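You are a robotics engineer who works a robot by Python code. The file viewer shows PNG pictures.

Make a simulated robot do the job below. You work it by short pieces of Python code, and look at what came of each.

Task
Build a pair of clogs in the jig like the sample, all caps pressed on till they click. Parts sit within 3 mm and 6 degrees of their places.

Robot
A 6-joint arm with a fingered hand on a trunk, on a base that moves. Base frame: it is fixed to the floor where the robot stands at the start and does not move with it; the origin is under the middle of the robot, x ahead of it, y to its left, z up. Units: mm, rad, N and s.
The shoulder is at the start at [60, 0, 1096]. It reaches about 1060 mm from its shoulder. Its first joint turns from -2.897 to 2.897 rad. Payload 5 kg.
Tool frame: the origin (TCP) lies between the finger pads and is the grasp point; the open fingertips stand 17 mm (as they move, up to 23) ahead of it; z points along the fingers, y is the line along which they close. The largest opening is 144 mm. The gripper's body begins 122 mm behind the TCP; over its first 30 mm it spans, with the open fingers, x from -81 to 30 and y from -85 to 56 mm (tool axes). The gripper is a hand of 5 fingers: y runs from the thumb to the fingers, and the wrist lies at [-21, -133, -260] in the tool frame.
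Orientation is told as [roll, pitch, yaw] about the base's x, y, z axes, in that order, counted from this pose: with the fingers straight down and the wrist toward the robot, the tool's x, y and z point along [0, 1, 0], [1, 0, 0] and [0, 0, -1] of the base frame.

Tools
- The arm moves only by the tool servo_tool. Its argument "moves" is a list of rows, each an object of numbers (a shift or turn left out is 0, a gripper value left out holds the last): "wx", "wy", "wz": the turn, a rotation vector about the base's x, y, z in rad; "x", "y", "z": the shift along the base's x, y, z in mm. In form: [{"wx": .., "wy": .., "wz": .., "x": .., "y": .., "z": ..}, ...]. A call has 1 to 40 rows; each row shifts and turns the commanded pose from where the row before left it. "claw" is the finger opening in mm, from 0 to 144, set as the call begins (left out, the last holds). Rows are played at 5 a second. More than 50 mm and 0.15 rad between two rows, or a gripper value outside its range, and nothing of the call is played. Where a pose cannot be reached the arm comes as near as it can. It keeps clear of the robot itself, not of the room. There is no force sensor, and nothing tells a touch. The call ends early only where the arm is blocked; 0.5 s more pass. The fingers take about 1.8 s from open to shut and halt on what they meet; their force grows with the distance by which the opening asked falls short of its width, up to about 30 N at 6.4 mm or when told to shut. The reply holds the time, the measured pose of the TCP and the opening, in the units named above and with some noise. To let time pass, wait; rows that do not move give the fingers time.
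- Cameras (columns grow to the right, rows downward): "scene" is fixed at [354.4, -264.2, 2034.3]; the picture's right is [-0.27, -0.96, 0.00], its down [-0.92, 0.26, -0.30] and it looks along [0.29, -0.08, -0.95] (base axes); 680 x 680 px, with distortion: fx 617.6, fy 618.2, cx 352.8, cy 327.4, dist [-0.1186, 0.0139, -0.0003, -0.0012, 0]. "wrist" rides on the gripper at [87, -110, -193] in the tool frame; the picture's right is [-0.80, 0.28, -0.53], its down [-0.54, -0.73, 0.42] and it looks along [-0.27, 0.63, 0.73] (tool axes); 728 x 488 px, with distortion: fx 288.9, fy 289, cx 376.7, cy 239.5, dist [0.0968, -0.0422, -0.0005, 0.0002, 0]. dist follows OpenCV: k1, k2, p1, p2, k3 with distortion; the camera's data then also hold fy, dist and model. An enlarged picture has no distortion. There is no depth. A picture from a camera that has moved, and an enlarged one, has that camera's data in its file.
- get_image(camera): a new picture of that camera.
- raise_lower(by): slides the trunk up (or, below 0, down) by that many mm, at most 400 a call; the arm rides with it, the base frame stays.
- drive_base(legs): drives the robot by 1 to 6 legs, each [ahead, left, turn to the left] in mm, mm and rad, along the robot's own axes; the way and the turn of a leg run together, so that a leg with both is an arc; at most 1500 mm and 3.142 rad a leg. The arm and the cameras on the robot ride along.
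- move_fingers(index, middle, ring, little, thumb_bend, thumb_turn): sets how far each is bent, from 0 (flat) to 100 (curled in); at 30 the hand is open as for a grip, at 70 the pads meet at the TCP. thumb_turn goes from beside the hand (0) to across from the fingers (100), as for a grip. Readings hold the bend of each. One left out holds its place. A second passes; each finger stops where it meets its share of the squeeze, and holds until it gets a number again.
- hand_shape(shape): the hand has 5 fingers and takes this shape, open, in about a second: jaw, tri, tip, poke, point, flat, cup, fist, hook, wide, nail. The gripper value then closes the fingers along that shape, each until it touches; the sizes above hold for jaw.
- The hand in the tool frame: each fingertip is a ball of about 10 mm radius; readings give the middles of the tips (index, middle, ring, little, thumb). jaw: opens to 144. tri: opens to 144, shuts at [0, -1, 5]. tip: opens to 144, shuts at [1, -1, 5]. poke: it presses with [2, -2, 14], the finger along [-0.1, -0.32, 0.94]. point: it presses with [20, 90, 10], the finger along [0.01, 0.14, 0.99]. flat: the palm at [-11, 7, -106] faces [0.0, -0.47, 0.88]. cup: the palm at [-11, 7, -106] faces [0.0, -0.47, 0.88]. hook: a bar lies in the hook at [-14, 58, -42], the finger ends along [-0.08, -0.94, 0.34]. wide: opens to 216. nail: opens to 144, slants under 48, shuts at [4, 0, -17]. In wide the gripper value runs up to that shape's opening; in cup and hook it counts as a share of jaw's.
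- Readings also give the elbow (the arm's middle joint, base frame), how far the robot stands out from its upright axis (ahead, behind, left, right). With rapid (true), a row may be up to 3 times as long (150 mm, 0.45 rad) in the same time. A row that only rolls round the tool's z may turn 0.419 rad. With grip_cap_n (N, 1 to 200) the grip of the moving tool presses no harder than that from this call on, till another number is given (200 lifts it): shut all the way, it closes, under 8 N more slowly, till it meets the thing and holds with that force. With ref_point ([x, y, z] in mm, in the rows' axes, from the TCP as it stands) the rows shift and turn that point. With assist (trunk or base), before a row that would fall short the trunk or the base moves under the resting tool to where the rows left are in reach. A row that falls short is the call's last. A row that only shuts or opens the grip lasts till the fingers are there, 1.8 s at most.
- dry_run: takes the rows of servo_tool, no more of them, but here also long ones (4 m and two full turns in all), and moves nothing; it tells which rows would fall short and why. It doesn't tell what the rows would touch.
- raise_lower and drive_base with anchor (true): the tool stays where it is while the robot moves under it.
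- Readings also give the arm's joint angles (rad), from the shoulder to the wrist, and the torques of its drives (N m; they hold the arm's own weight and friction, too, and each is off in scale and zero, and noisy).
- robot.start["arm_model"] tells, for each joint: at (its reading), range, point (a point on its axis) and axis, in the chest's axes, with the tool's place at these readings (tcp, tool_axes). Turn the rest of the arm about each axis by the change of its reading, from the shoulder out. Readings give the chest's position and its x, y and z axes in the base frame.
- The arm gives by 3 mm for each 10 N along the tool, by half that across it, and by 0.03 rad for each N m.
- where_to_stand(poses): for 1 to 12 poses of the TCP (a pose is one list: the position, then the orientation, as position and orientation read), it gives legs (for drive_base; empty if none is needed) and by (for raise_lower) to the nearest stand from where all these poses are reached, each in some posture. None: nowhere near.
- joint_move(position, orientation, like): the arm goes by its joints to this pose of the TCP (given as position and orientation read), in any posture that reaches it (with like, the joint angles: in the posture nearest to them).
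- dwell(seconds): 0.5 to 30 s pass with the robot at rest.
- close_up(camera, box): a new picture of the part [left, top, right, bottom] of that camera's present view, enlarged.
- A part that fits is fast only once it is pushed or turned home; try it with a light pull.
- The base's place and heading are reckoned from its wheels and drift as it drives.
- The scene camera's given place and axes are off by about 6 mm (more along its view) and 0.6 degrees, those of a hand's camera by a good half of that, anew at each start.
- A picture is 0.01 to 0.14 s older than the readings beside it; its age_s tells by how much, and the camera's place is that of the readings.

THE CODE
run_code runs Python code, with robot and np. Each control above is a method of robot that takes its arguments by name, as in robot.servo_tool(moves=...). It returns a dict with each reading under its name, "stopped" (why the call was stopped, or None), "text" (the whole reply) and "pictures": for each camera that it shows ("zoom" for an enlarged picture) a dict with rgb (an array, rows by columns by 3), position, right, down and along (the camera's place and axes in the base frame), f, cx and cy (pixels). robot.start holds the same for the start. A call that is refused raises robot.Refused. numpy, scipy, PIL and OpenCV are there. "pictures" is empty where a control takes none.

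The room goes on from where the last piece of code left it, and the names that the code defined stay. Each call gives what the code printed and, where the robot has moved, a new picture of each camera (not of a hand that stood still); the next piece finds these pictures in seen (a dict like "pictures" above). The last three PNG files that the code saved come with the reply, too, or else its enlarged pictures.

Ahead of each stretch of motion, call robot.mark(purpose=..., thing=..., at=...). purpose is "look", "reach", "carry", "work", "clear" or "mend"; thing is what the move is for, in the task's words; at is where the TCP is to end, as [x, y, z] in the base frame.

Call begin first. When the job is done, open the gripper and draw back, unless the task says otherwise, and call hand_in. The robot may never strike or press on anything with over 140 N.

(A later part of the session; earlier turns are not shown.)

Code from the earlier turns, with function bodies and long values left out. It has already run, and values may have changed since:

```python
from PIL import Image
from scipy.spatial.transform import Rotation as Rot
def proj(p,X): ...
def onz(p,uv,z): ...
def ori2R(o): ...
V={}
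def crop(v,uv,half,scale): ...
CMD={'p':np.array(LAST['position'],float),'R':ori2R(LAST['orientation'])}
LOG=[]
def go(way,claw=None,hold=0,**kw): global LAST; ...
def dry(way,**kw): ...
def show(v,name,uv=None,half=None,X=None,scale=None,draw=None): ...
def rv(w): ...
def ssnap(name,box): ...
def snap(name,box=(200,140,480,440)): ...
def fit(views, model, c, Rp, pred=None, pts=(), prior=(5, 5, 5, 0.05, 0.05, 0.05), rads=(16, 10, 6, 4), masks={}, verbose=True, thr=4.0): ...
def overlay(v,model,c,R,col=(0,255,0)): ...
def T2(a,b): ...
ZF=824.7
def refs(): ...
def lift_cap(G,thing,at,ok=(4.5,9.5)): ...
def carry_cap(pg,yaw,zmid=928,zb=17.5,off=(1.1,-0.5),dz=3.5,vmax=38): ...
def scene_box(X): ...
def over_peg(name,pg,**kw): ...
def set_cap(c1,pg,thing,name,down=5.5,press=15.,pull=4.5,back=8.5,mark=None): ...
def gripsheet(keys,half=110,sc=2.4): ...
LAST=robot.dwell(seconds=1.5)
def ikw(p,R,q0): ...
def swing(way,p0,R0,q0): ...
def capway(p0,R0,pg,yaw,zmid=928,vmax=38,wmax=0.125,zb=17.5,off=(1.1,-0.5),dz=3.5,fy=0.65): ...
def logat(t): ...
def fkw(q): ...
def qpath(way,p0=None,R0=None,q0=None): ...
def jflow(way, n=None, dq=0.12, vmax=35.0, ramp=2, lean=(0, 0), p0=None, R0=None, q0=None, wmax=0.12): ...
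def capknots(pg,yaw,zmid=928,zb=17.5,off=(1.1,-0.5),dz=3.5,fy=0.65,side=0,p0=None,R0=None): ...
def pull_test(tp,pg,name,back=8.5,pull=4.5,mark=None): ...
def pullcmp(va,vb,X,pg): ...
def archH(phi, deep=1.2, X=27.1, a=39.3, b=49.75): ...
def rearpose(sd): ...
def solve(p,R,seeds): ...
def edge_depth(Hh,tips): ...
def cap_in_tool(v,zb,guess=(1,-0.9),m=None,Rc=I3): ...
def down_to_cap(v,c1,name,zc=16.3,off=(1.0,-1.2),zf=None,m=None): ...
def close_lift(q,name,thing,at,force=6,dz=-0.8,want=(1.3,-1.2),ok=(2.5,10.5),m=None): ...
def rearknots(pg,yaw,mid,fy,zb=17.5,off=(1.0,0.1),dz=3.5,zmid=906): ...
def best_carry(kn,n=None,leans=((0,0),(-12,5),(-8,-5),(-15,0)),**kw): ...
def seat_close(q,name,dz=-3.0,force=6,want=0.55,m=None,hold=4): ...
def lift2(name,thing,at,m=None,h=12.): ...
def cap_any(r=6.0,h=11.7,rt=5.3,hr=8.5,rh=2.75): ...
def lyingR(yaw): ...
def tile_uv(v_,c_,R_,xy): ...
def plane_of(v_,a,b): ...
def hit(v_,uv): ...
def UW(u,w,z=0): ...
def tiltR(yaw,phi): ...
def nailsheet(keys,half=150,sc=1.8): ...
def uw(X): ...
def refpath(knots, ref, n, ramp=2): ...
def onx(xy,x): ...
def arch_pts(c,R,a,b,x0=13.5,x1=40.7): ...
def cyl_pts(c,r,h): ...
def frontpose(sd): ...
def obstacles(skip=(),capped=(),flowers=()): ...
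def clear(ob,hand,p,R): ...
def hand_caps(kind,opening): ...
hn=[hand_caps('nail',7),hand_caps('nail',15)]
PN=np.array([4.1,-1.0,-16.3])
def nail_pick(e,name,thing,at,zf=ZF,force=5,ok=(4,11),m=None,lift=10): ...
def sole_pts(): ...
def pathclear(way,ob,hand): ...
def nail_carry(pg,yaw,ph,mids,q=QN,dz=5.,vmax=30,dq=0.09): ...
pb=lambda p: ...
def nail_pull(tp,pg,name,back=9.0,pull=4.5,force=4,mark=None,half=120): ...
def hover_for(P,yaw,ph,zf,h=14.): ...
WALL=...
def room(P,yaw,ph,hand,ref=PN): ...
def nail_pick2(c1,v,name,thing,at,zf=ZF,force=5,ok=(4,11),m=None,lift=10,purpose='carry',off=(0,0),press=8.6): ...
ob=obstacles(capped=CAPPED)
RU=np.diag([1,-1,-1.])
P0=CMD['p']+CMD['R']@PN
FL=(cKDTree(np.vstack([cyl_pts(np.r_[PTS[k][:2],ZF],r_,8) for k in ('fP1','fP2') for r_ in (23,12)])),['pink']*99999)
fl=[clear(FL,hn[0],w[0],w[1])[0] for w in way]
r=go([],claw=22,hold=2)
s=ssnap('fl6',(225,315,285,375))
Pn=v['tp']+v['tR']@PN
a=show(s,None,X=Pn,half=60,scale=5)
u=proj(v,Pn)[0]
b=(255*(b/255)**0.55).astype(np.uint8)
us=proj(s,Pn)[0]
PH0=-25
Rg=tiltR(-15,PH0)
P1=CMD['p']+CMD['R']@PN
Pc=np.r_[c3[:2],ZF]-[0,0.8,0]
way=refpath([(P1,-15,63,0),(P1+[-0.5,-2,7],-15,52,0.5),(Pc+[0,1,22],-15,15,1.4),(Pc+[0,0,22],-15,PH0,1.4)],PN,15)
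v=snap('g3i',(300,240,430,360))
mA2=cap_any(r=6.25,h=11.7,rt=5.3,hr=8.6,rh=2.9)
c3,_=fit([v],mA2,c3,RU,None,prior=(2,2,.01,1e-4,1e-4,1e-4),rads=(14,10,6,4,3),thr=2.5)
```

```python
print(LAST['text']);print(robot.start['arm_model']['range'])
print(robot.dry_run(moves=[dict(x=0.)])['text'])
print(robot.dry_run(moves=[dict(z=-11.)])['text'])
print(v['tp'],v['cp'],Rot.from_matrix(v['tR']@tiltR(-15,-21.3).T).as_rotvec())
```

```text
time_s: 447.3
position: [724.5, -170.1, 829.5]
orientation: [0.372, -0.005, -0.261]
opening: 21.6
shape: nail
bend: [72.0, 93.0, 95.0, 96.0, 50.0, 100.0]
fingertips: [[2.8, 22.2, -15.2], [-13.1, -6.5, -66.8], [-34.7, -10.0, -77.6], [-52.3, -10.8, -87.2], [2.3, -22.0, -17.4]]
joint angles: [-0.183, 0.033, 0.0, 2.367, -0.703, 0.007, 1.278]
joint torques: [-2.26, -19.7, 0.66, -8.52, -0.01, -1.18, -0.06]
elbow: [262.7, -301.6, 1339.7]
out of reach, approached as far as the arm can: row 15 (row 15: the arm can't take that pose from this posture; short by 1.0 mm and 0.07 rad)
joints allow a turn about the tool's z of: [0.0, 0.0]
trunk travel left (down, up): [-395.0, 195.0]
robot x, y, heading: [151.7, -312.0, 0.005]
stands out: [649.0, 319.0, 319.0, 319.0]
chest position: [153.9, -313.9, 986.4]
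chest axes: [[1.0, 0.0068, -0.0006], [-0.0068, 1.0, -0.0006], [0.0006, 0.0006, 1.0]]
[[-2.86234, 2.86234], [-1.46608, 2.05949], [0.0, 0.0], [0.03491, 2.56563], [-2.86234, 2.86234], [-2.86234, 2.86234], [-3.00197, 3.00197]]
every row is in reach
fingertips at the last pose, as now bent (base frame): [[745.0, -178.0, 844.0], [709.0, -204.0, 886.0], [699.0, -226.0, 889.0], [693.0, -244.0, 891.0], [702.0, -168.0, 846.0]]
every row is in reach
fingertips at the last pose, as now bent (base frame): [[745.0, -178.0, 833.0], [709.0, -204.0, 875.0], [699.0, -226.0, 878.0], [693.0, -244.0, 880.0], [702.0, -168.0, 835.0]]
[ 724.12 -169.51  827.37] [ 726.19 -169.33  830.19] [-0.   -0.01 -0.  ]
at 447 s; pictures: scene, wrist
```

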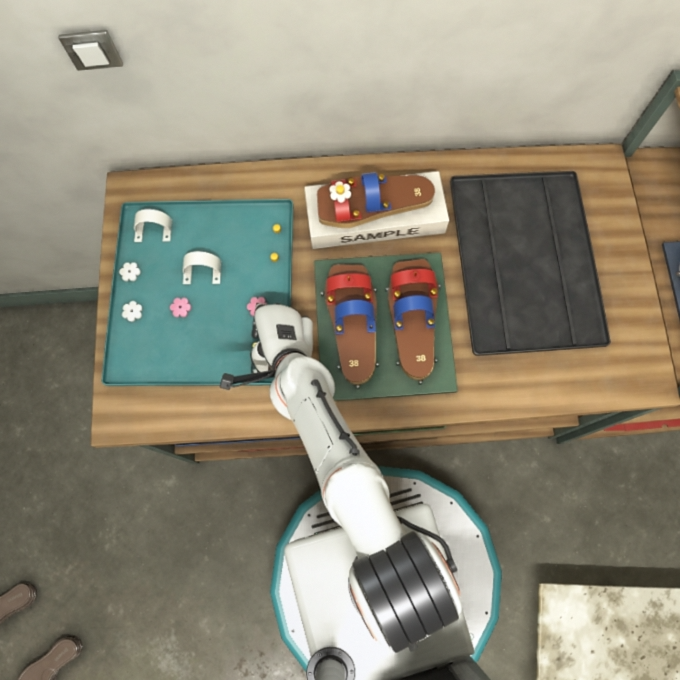

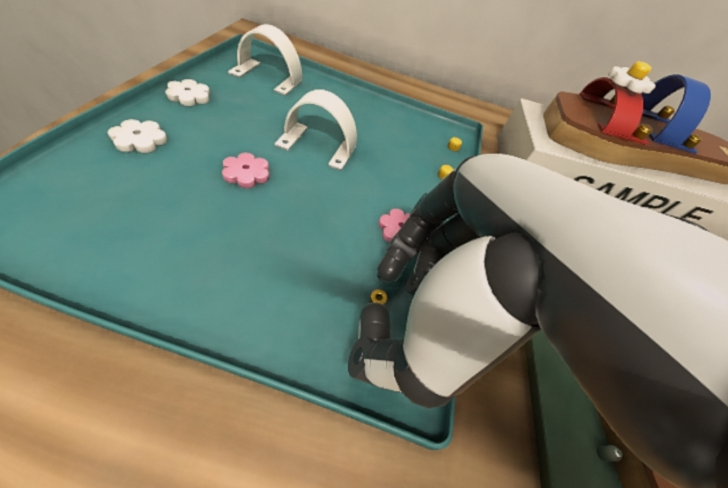

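```python
import re
def cmd_tips(n=8):
    A=[]
    for k in range(n):
        d=(k-(n-1)/2)/n
        t=robot.dry_run(moves=[dict(x=d,y=d,z=d)])['text'];A.append(np.array(eval(re.search(r'\(base frame\): (\[\[.*\]\])',t).group(1))))
    return np.mean(A,0)
T=cmd_tips();tt=np.array(LAST['fingertips'])
Rk,_=Rot.align_vectors(T-T.mean(0),tt-tt.mean(0));Rm=ori2R(LAST['orientation'])
print(Rot.from_matrix(Rk.as_matrix()@Rm.T).as_rotvec(),T-tt@Rm.T)
CMD['R']=Rm;CMD['p']=(T-tt@Rm.T).mean(0);print(CMD['p'],LAST['position'])
Rg=tiltR(-15,-20);Pnow=CMD['p']+CMD['R']@PN;Pg=Pnow+[1.45,-0.56,0];Pg[2]=ZF+10.3
w1=[(Pg+[0,0,7]-Rg@PN,Rg,5),(Pg+[0,0,3]-Rg@PN,Rg,3),(Pg-Rg@PN,Rg,1.5)]
print(dry(w1))
w2=refpath([(Pg,-15,-20,0),(Pg+[0,1,6],-15,-12,0.5),(UW(-8,56,ZF+18),-15,25,1.4),(UW(-7,60,ZF+13.0),-15,62,1.4)],PN,15)
print(dry(w1+w2))
```

```text
[ 0.01  0.01 -0.01] [[ 724.38 -169.72  828.71]
 [ 724.97 -170.    829.06]
 [ 724.32 -170.3   829.12]
 [ 724.24 -169.55  828.83]
 [ 724.92 -169.16  828.69]]
[ 724.56 -169.75  828.88] [724.5, -170.1, 829.5]
every row is in reach
fingertips at the last pose, as now bent (base frame): [[747.0, -179.0, 833.0], [711.0, -203.0, 877.0], [701.0, -226.0, 880.0], [695.0, -244.0, 882.0], [704.0, -168.0, 835.0]]
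every row is in reach
fingertips at the last pose, as now bent (base frame): [[752.0, -171.0, 838.0], [735.0, -126.0, 876.0], [730.0, -126.0, 901.0], [729.0, -125.0, 920.0], [710.0, -157.0, 839.0]]
at 447 s; pictures: scene, wrist
```

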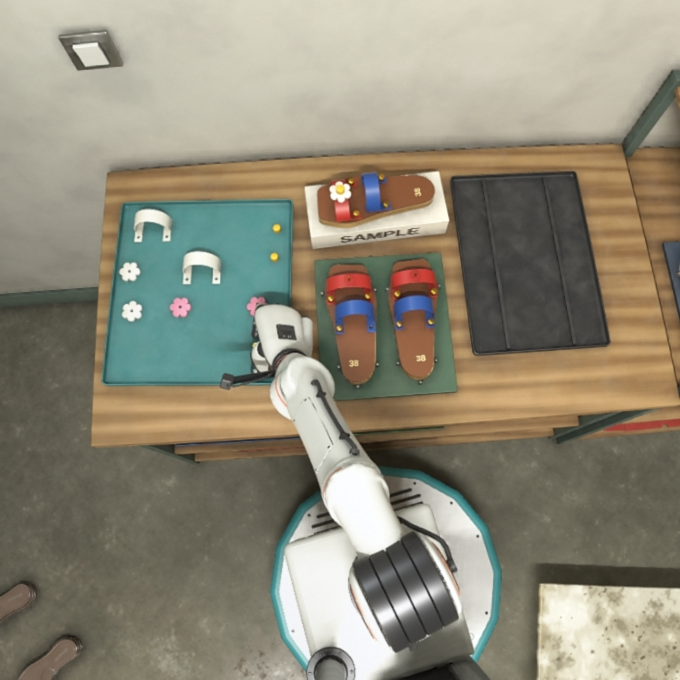

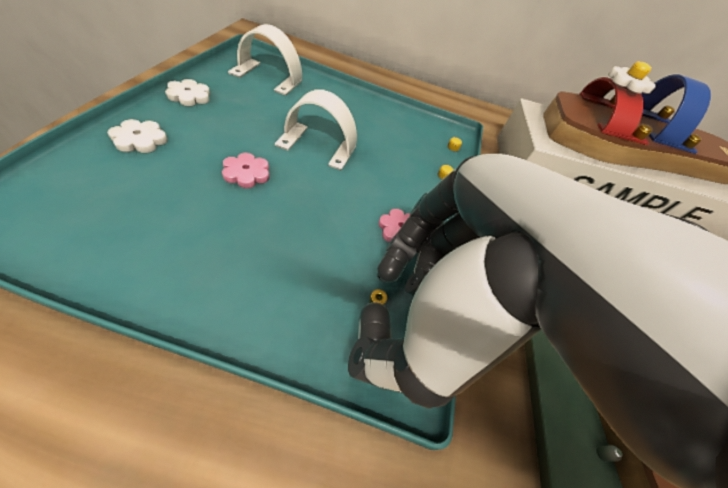

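```python
r=go(w1)
if LOG[-1][3][2]<0.2: r=go([(CMD['p']+[0,0,-1.2],None,1.5)])
r=go([],claw=0,grip_cap_n=5,hold=4);print(r['fingertips'][0],r['fingertips'][4])
snap('g3qa',(310,250,440,350));nailsheet(['g3qa','g3pa'])
```

```text
t 448.8 cmd [ 725.8 -170.7  818.3] meas-cmd [-1.1  0.5  0.2] [2. 6. 2.] open 21.8 stop None tq [-2.9, -19.72, 0.82, -7.86, 0.03, -0.85, -0.13]
t 450.1 cmd [ 725.8 -170.7  818.3] meas-cmd [-0.6 -1.5  0.4] [ 1. 10.  2.] open 9.4 stop None tq [-1.43, -20.92, 0.1, -8.36, -0.07, -0.96, 0.09]
[4.8, 12.9, -15.8] [3.5, -16.5, -18.2]
at 450 s; pictures: scene, wrist, cmp.png
```

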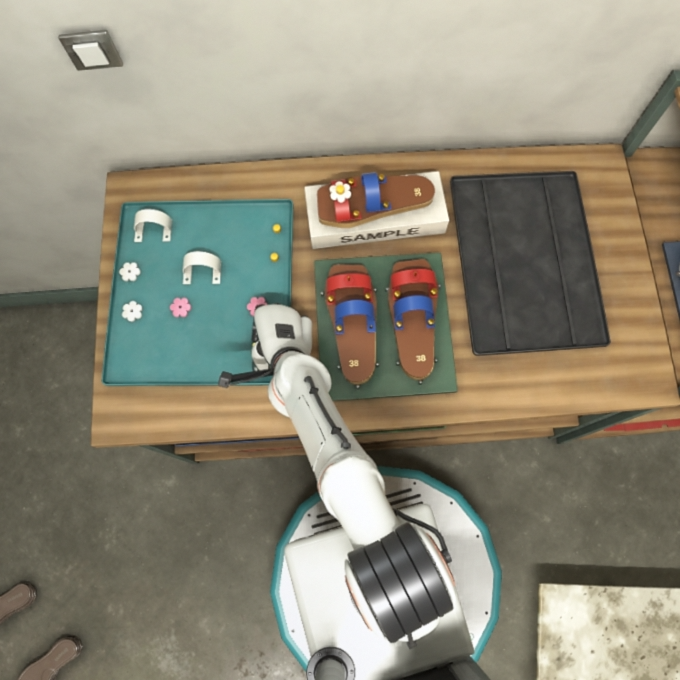

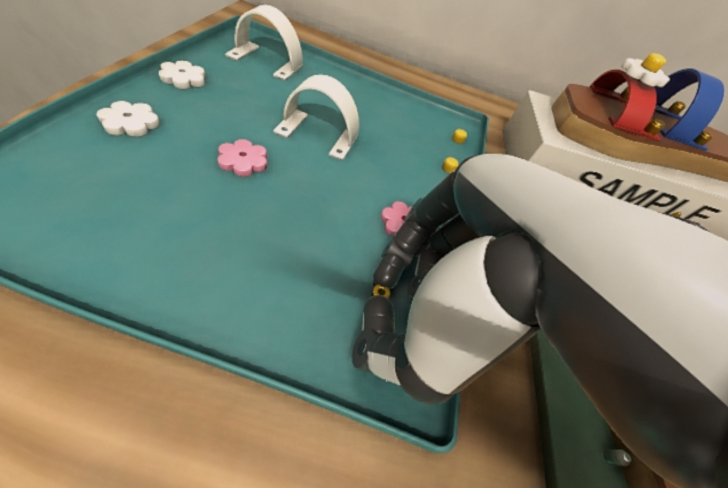

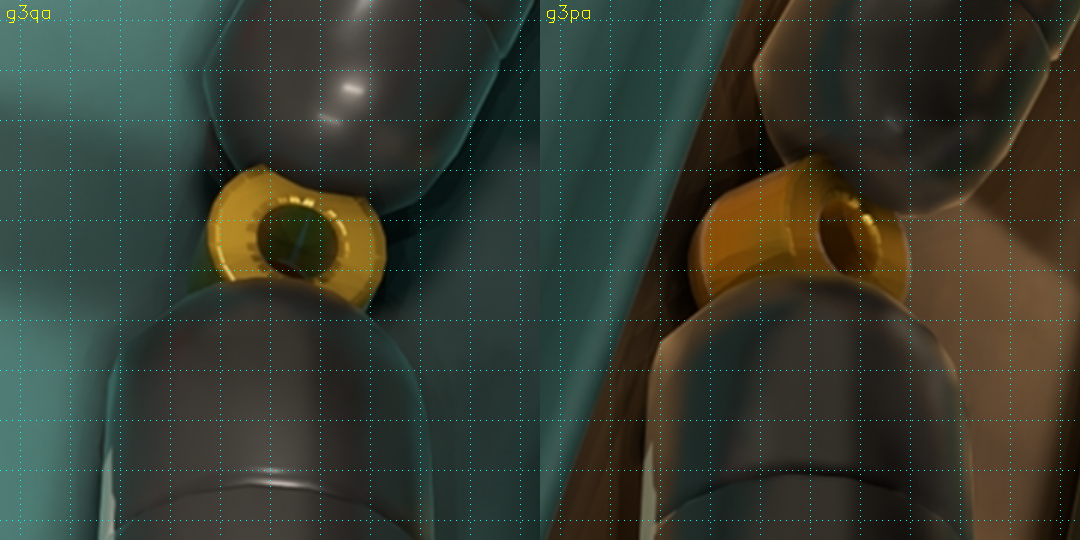

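```python
Pg=CMD['p']+CMD['R']@PN
w2=refpath([(Pg,-15,-20,0),(Pg+[0,1,6],-15,-12,0.5),(UW(-8,56,ZF+18),-15,25,1.4),(UW(-7,60,ZF+12.8),-15,62,1.4)],PN,15)
t=dry(w2);assert t.startswith('every'),t
robot.mark(purpose='mend',thing='fallen gold cap, to lay it on its side in the tray',at=list(map(float,w2[-1][0])))
r=go(w2);print(r['fingertips'][0],r['fingertips'][4])
def twoviews(name,box=(225,315,285,375)):
    global v,s,Pn
    v=snap(name,(290,230,440,350));s=ssnap('S'+name,box);Pn=v['tp']+v['tR']@PN
    a=show(s,None,X=Pn,half=60,scale=5)
    u=proj(v,Pn)[0];b=crop(v,u,120,2.5).astype(float);b=(255*(b/255)**0.55).astype(np.uint8)
    Image.fromarray(np.hstack([a,b])).save('a.png')
twoviews('g3qb')
```

```text
t 454.3 cmd [ 726.5 -178.5  833.5] meas-cmd [ 0.6 -1.   0.6] [-1.  7. -6.] open 7.2 stop None tq [-1.05, -33.72, 0.36, -6.97, -3.21, 0.37, 0.31]
[3.8, 12.7, -15.0] [2.8, -16.1, -18.1]
at 454 s; pictures: scene, wrist, a.png
```

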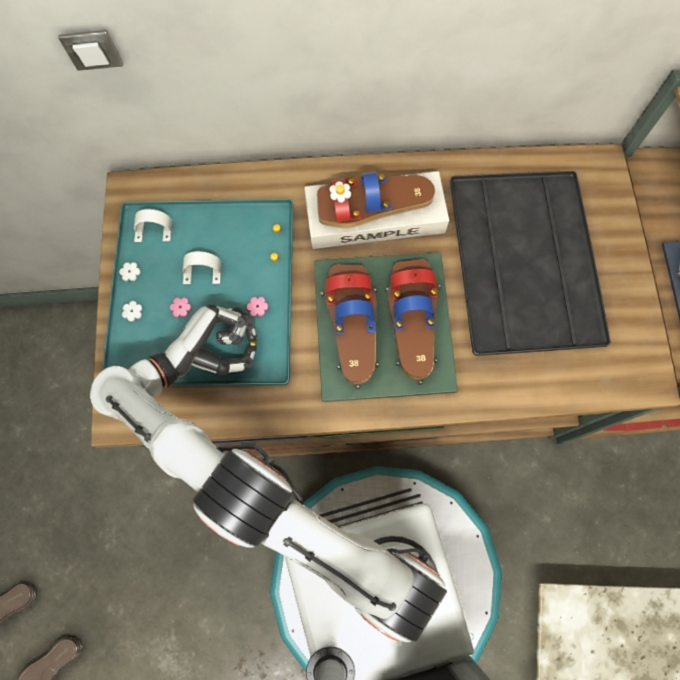

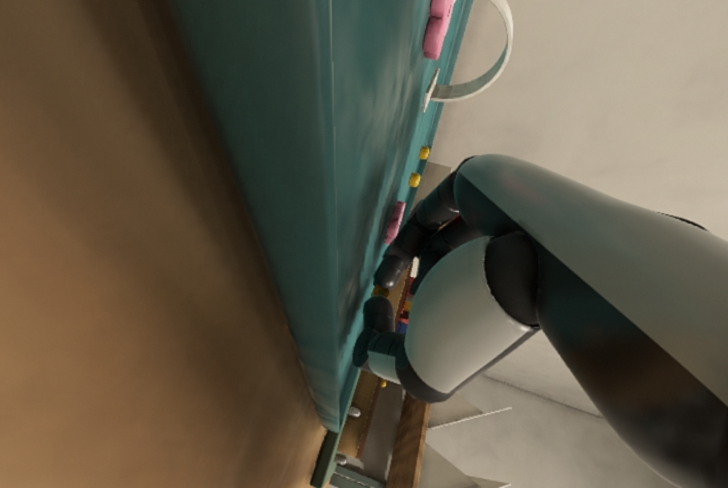

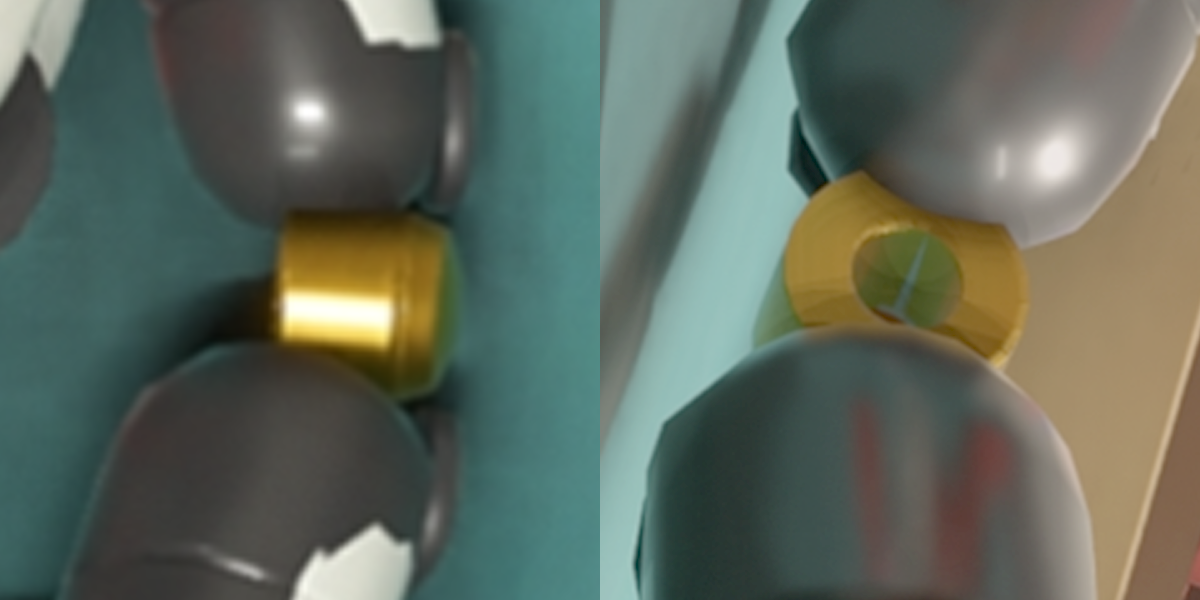

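```python
r=go([],claw=26,hold=2)
twoviews('g3qc')
```

```text
t 456.1 cmd [ 726.5 -178.5  833.5] meas-cmd [ 0.7 -0.9  0.7] [-1.  7. -6.] open 26.8 stop None tq [-1.6, -33.71, 1.08, -6.96, -3.22, 0.44, 0.28]
at 456 s; pictures: scene, wrist, a.png
```

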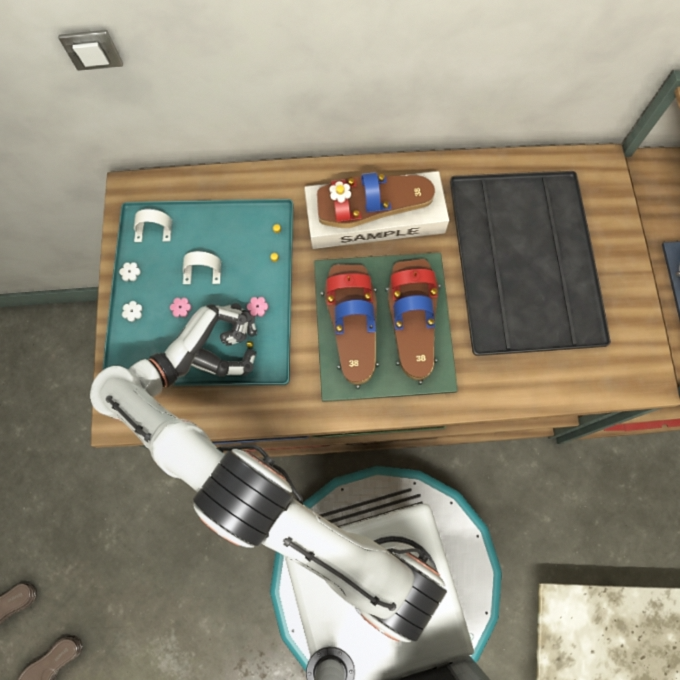

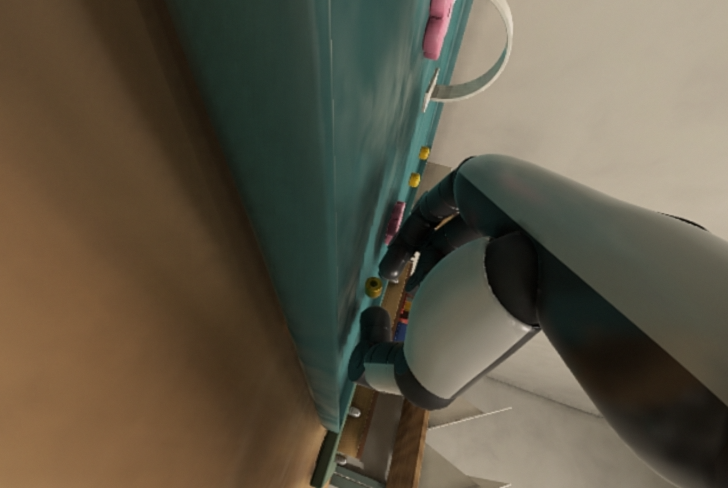

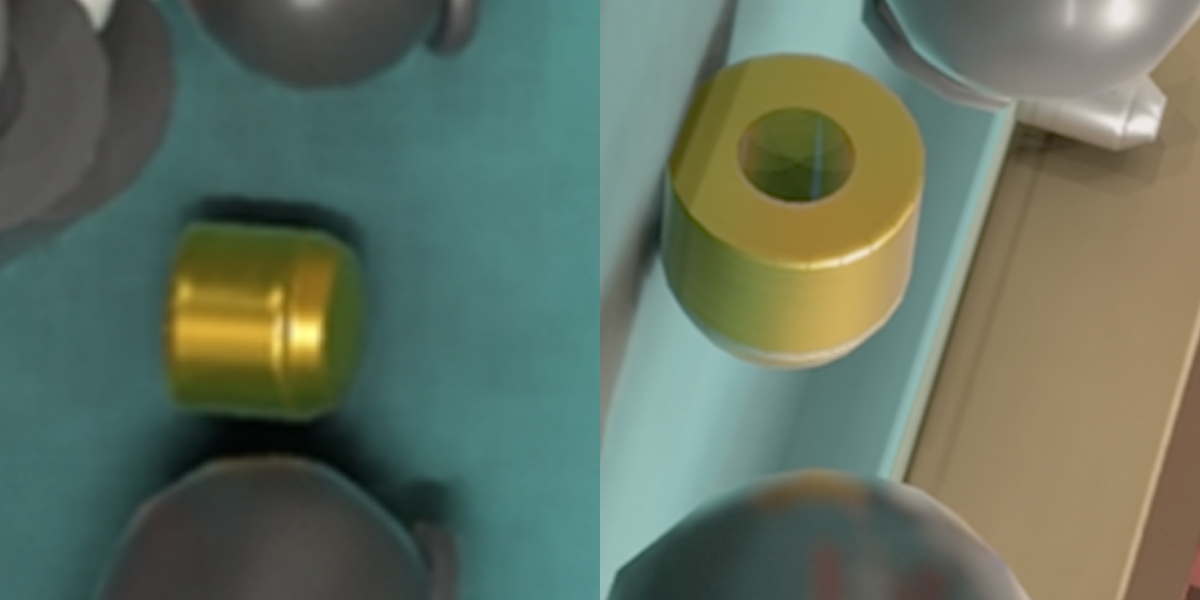

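```python
us=proj(s,Pn)[0];co=onz(s,us+(np.array([168,318.])-300)/5,ZF+6.25);cm=onz(s,us+(np.array([240,320.])-300)/5,ZF+6.25);print(uw(co),uw(cm))
PH0=-3;Rg=tiltR(-15,PH0);P1=CMD['p']+CMD['R']@PN;Pc=np.r_[cm[:2],ZF]+[-0.3,0,0]
way=refpath([(P1,-15,62,0),(P1+[-0.3,0,6],-15,52,0.5),(Pc+[0,0,21],-15,25,1.1),(Pc+[0,0,21],-15,PH0,1.1)],PN,12)
t=dry(way);assert t.startswith('every'),t
robot.mark(purpose='mend',thing='fallen gold cap, now on its side',at=list(map(float,Pc+[0,0,10]-Rg@PN)))
go(way,claw=22)
v=snap('g3j',(300,240,430,360))
c3,R3c=fit([v],mA2,co,lyingR(-15),None,prior=(2,2,.01,1e-4,1e-4,.08),rads=(14,10,6,4,3),thr=2.5)
show(v,'a',X=cm,half=150,draw=[overlay(v,mA2,c3,R3c)])
print(c3+R3c[:,2]*4.6-(v['tp']+v['tR']@PN))
```

```text
[ -5.6  69.6 831. ] [ -5.8  64.7 831. ]
t 459.0 cmd [ 732.  -161.7  829.2] meas-cmd [ 0.2 -1.2  0.3] [-0.  8. -4.] open 21.2 stop None tq [-1.93, -23.23, 0.74, -8.78, -1.24, -0.48, 0.14]
fit [ 733.51 -154.37  830.95] rpy [ 90.     0.   -18.98] n [49] inl 0.67 sd [0.09 0.08 0.01] [0.01 0.01 0.9 ]
[ -0.41   0.24 -14.72]
at 459 s; pictures: scene, wrist, a.png
```

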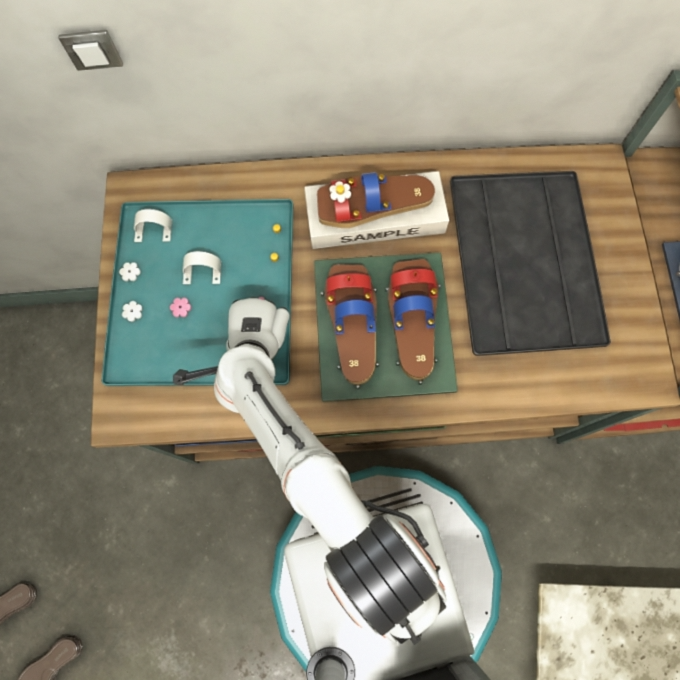

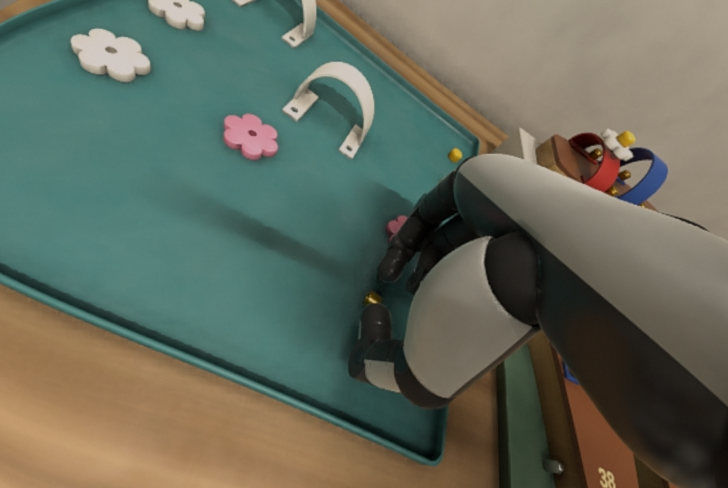

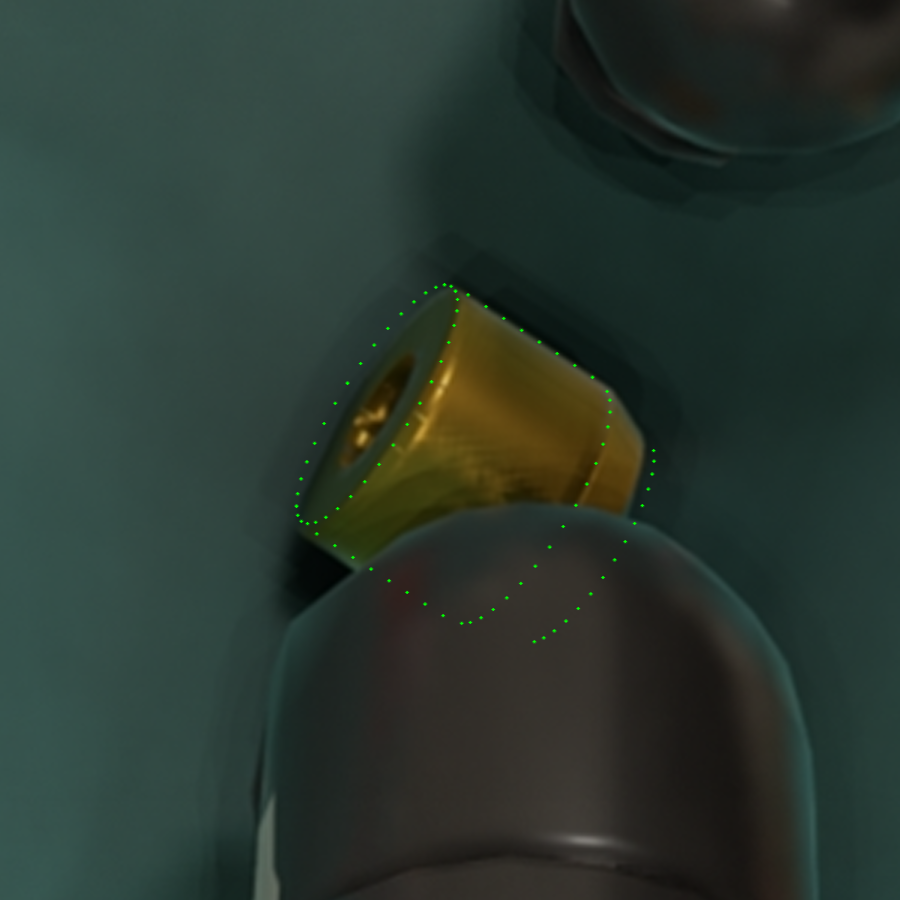

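```python
CMD['p']=CMD['p']+[1.3,-1.4,1.2];CMD['R']=rv(np.array([2,9,-3])/1000)@CMD['R']
Rg=tiltR(-16.5,-3);Pg=CMD['p']+CMD['R']@PN+[-0.4,0.15,0];Pg[2]=ZF+8.7
r=go([(Pg+[0,0,8]-Rg@PN,Rg,5),(Pg+[0,0,3]-Rg@PN,Rg,3),(Pg-Rg@PN,Rg,1.5)])
if LOG[-1][3][2]<0.2: r=go([(CMD['p']+[0,0,-1.2],None,1.5)])
r=go([],claw=0,grip_cap_n=5,hold=4);print(r['fingertips'][0],r['fingertips'][4])
snap('g3ra',(310,250,440,350));nailsheet(['g3ra','p7'])
```

```text
t 460.3 cmd [ 733.  -163.   816.9] meas-cmd [-1.7  1.7  0.8] [-4. -4.  5.] open 21.4 stop None tq [-1.42, -21.1, 0.55, -7.27, -0.99, -0.35, -0.1]
t 462.0 cmd [ 733.  -163.   816.9] meas-cmd [-0.9  0.3 -0. ] [-4. -4.  5.] open 8.3 stop None tq [-1.87, -21.45, 0.8, -7.62, -0.99, -0.24, -0.07]
[5.0, 13.0, -16.9] [3.0, -16.4, -17.6]
at 462 s; pictures: scene, wrist, cmp.png
```

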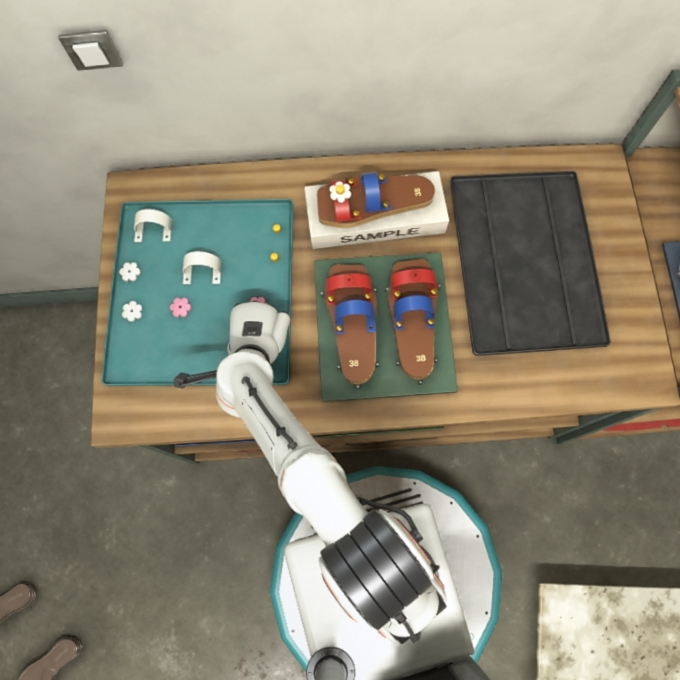

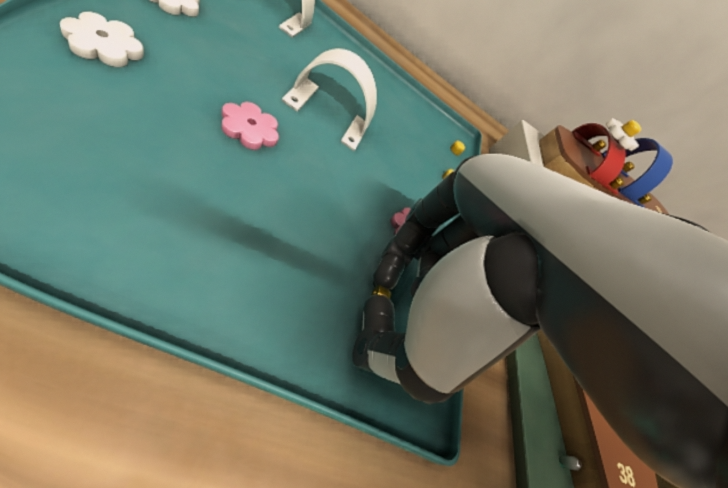

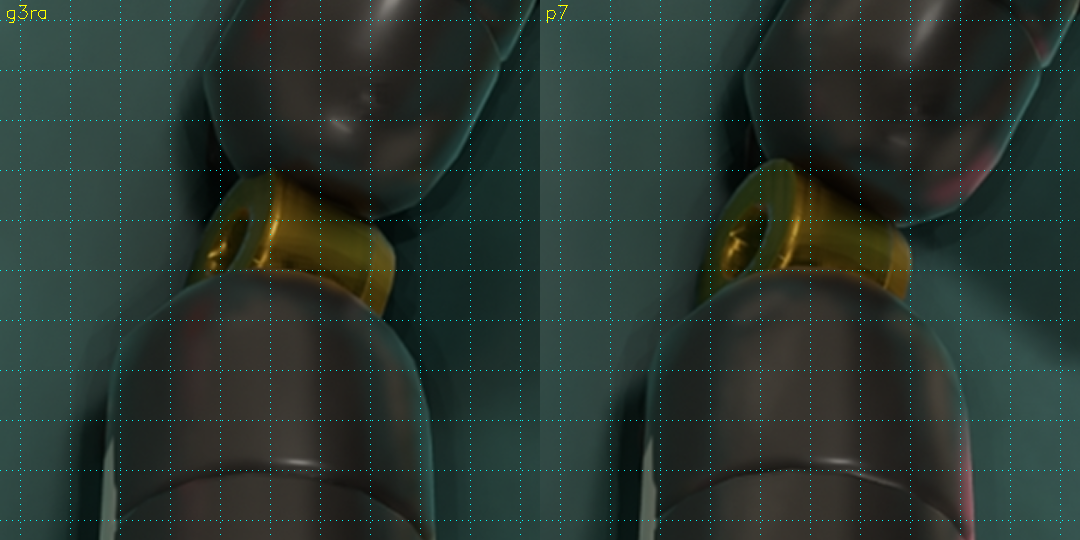

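```python
for k,zc in (('g3ra',None),('p7',None)):
    v_=V[k]
    for zc in (-12.5,-11.5,-10.5):
        R_=v_['tR']@np.c_[[0,-1,0.],[0,0,-1.],[-1,0,0.]];R_[:,0]=np.cross(R_[:,1],R_[:,2])
        c0=v_['tp']+v_['tR']@[8,-0.5,zc]
        c,Rc=fit([v_],mA2,c0,R_,None,prior=(3,3,.01,1e-4,1e-4,.05),rads=(14,10,6,4,3),thr=2.5,verbose=False)
        print(k,(v_['tR'].T@(c-v_['tp'])).round(2),(v_['tR'].T@Rc[:,2]).round(2))
    if k=='g3ra': a=show(v_,None,X=c,half=120,scale=2.5,draw=[overlay(v_,mA2,c,Rc)])
b=show(v_,None,X=c,half=120,scale=2.5,draw=[overlay(v_,mA2,c,Rc)])
Image.fromarray((255*(np.hstack([a,b])/255.)**0.6).astype(np.uint8)).save('a.png')
```

```text
g3ra [  7.49  -0.21 -12.52] [-1.    0.01  0.  ]
g3ra [  7.03   0.52 -11.55] [-1. -0. -0.]
g3ra [  6.54   1.2  -10.57] [-1.   -0.01 -0.  ]
p7 [  7.7   -0.63 -12.5 ] [-1.   -0.04 -0.  ]
p7 [  8.76  -0.54 -11.5 ] [-1.    0.06  0.  ]
p7 [  8.15  -0.19 -10.5 ] [-1. -0. -0.]
at 462 s; pictures: a.png
```

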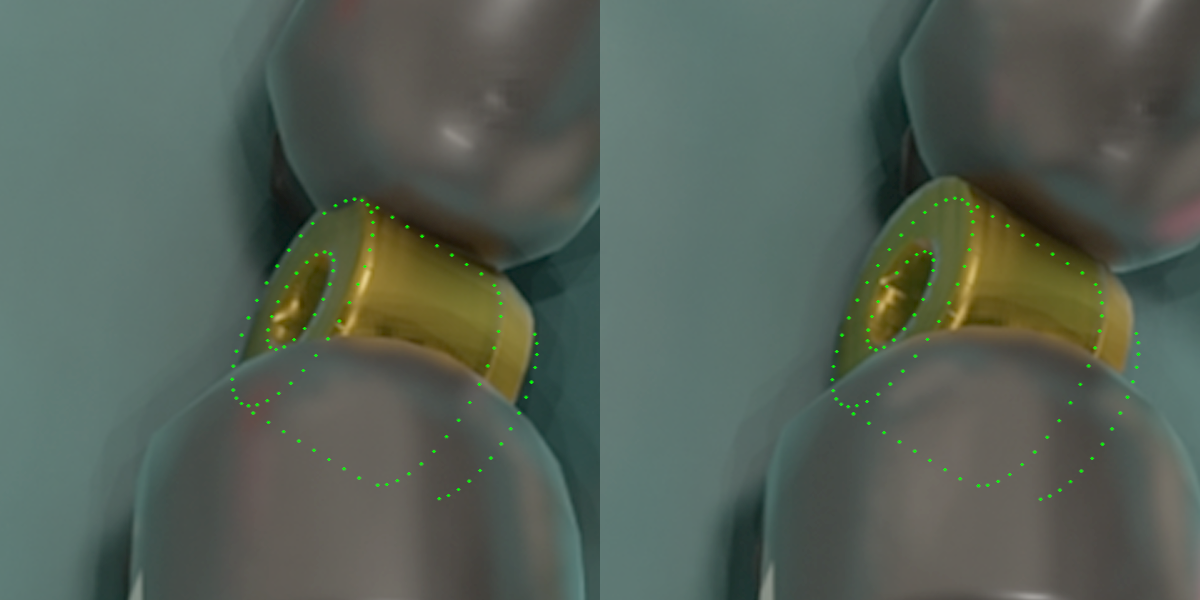

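```python
xh=CMD['R'][:,0].copy();xh[2]=0
go([(CMD['p']+[0,0,1.8],None,2)],claw=14,hold=1)
go([(CMD['p']-xh*2.1,None,2.5),(CMD['p']-xh*2.1+[0,0,-1.8],None,2)])
r=go([],claw=0,grip_cap_n=5,hold=2);print(r['fingertips'][0],r['fingertips'][4])
snap('g3rb',(310,250,440,350));nailsheet(['g3rb','p7'])
```

```text
t 462.9 cmd [ 733.  -163.   818.7] meas-cmd [-1.4  1.1 -0.6] [-3. -2.  6.] open 11.6 stop None tq [-1.66, -24.19, -0.34, -9.15, -1.22, -0.23, 0.17]
t 463.9 cmd [ 732.4 -165.   816.9] meas-cmd [-2.1  0.   1.7] [-4. -4.  5.] open 15.4 stop None tq [-2.11, -22.08, 0.31, -7.84, -1.03, -0.25, 0.03]
t 465.2 cmd [ 732.4 -165.   816.9] meas-cmd [-2.4  0.1  1.7] [-3. -2.  5.] open 8.2 stop None tq [-2.17, -20.98, 0.51, -8.53, -0.95, -0.26, -0.05]
[5.5, 14.7, -16.1] [2.6, -14.8, -17.9]
at 465 s; pictures: scene, wrist, cmp.png
```

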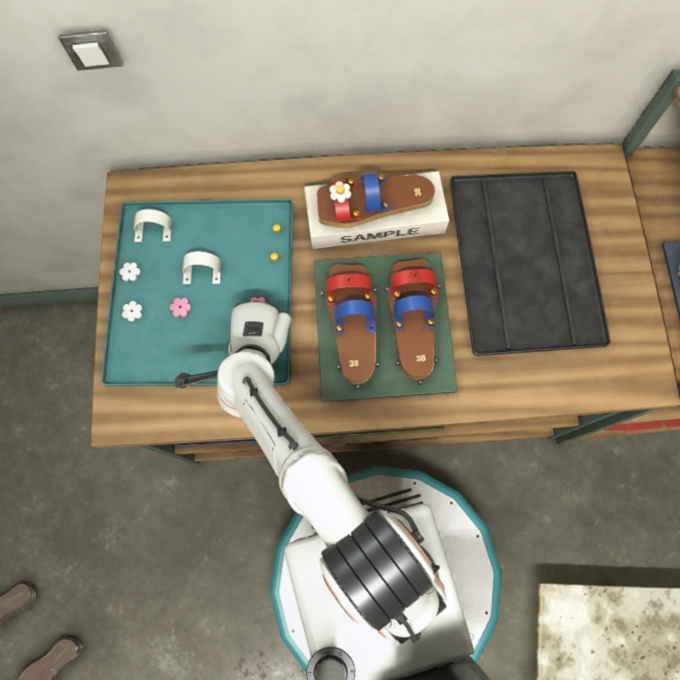

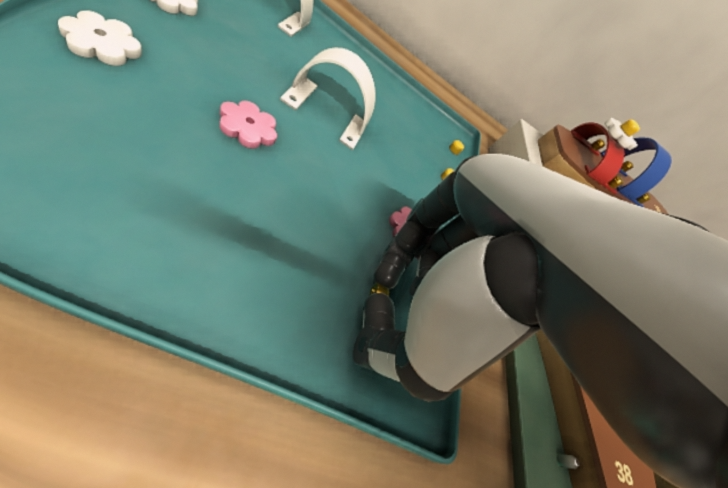

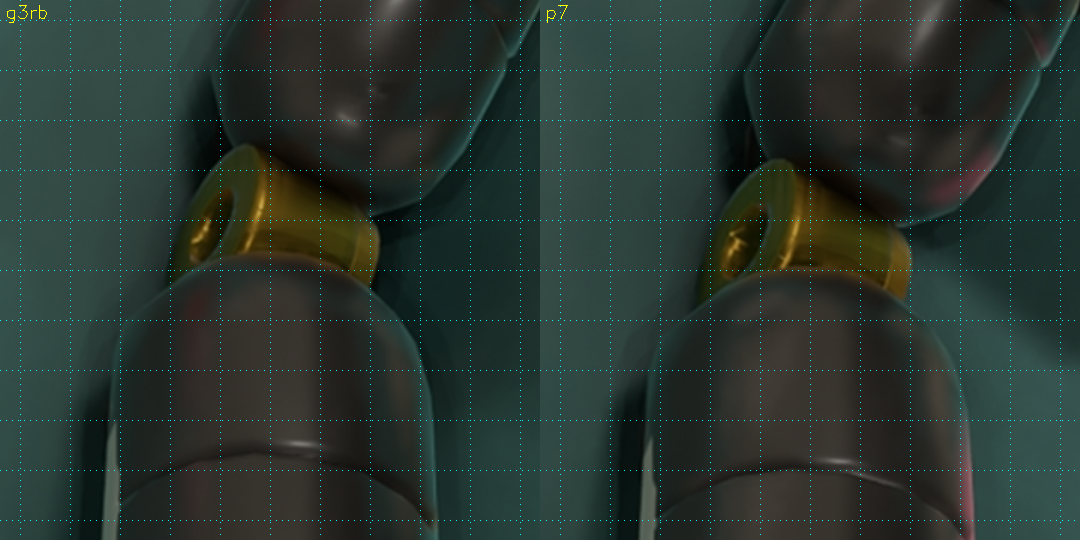

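```python
Pg=CMD['p']+CMD['R']@PN
w2=refpath([(Pg,-16.5,-3,0),(Pg+[0,0.5,6.5],-16.3,5,0.5),(UW(-6,64,ZF+17),-15.5,33,1.2),(UW(-6,64,ZF+13.0),-15,62,1.2)],PN,12)
t=dry(w2);assert t.startswith('every'),t
robot.mark(purpose='mend',thing='fallen gold cap, to stand it up in the tray',at=list(map(float,w2[-1][0])))
r=go(w2);print(r['fingertips'][0],r['fingertips'][4])
twoviews('g3rc')
```

```text
t 468.1 cmd [ 728.5 -174.9  833.7] meas-cmd [-0.7  1.6 -1.2] [ 2. -1. -2.] open 5.6 stop None tq [-2.71, -32.39, 1.17, -7.04, -3.22, 0.53, 0.46]
[5.1, 12.6, -16.3] [3.1, -14.7, -18.0]
at 468 s; pictures: scene, wrist, a.png
```

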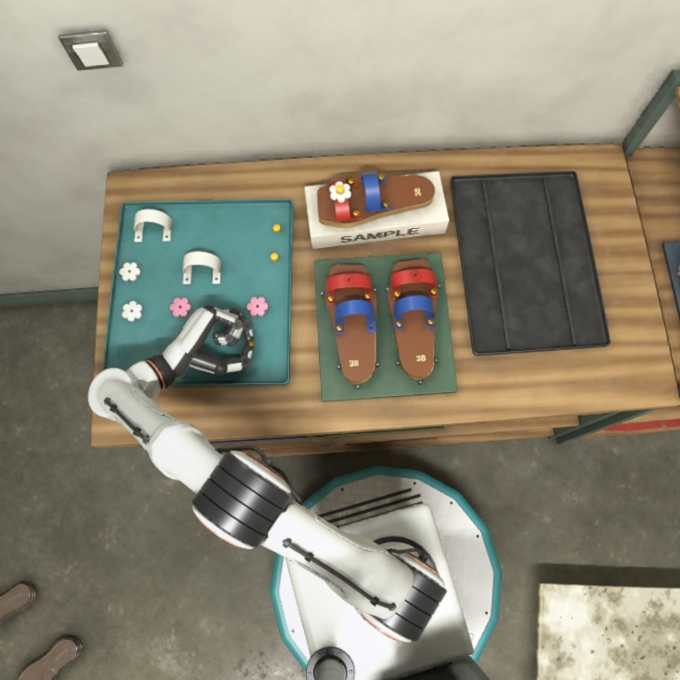

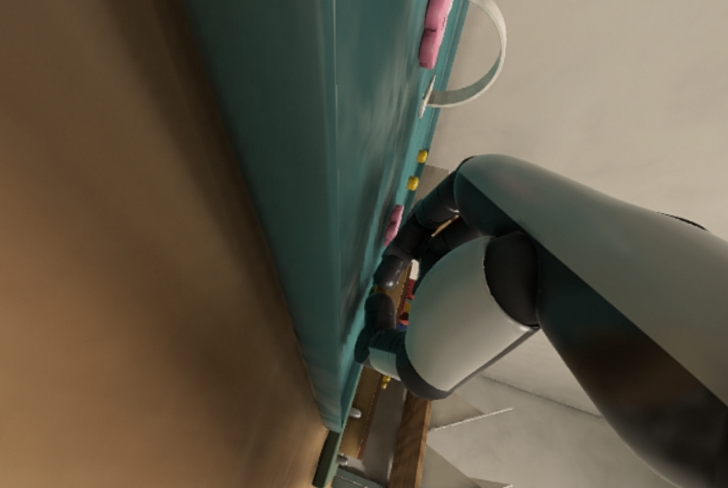

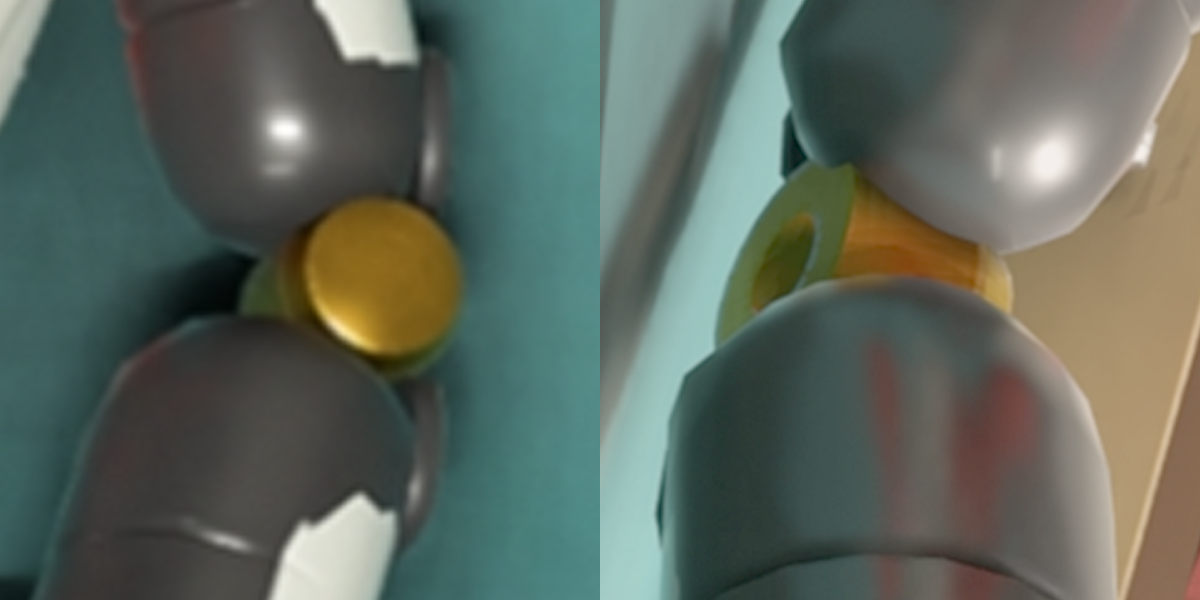

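```python
r=go([],claw=22,hold=2)
twoviews('g3rd')
```

```text
t 470.0 cmd [ 728.5 -174.9  833.7] meas-cmd [-0.3  1.7 -1.3] [-0. -1. -2.] open 21.5 stop None tq [-1.19, -33.67, 0.42, -6.47, -3.09, 0.47, 0.33]
at 470 s; pictures: scene, wrist, a.png
```

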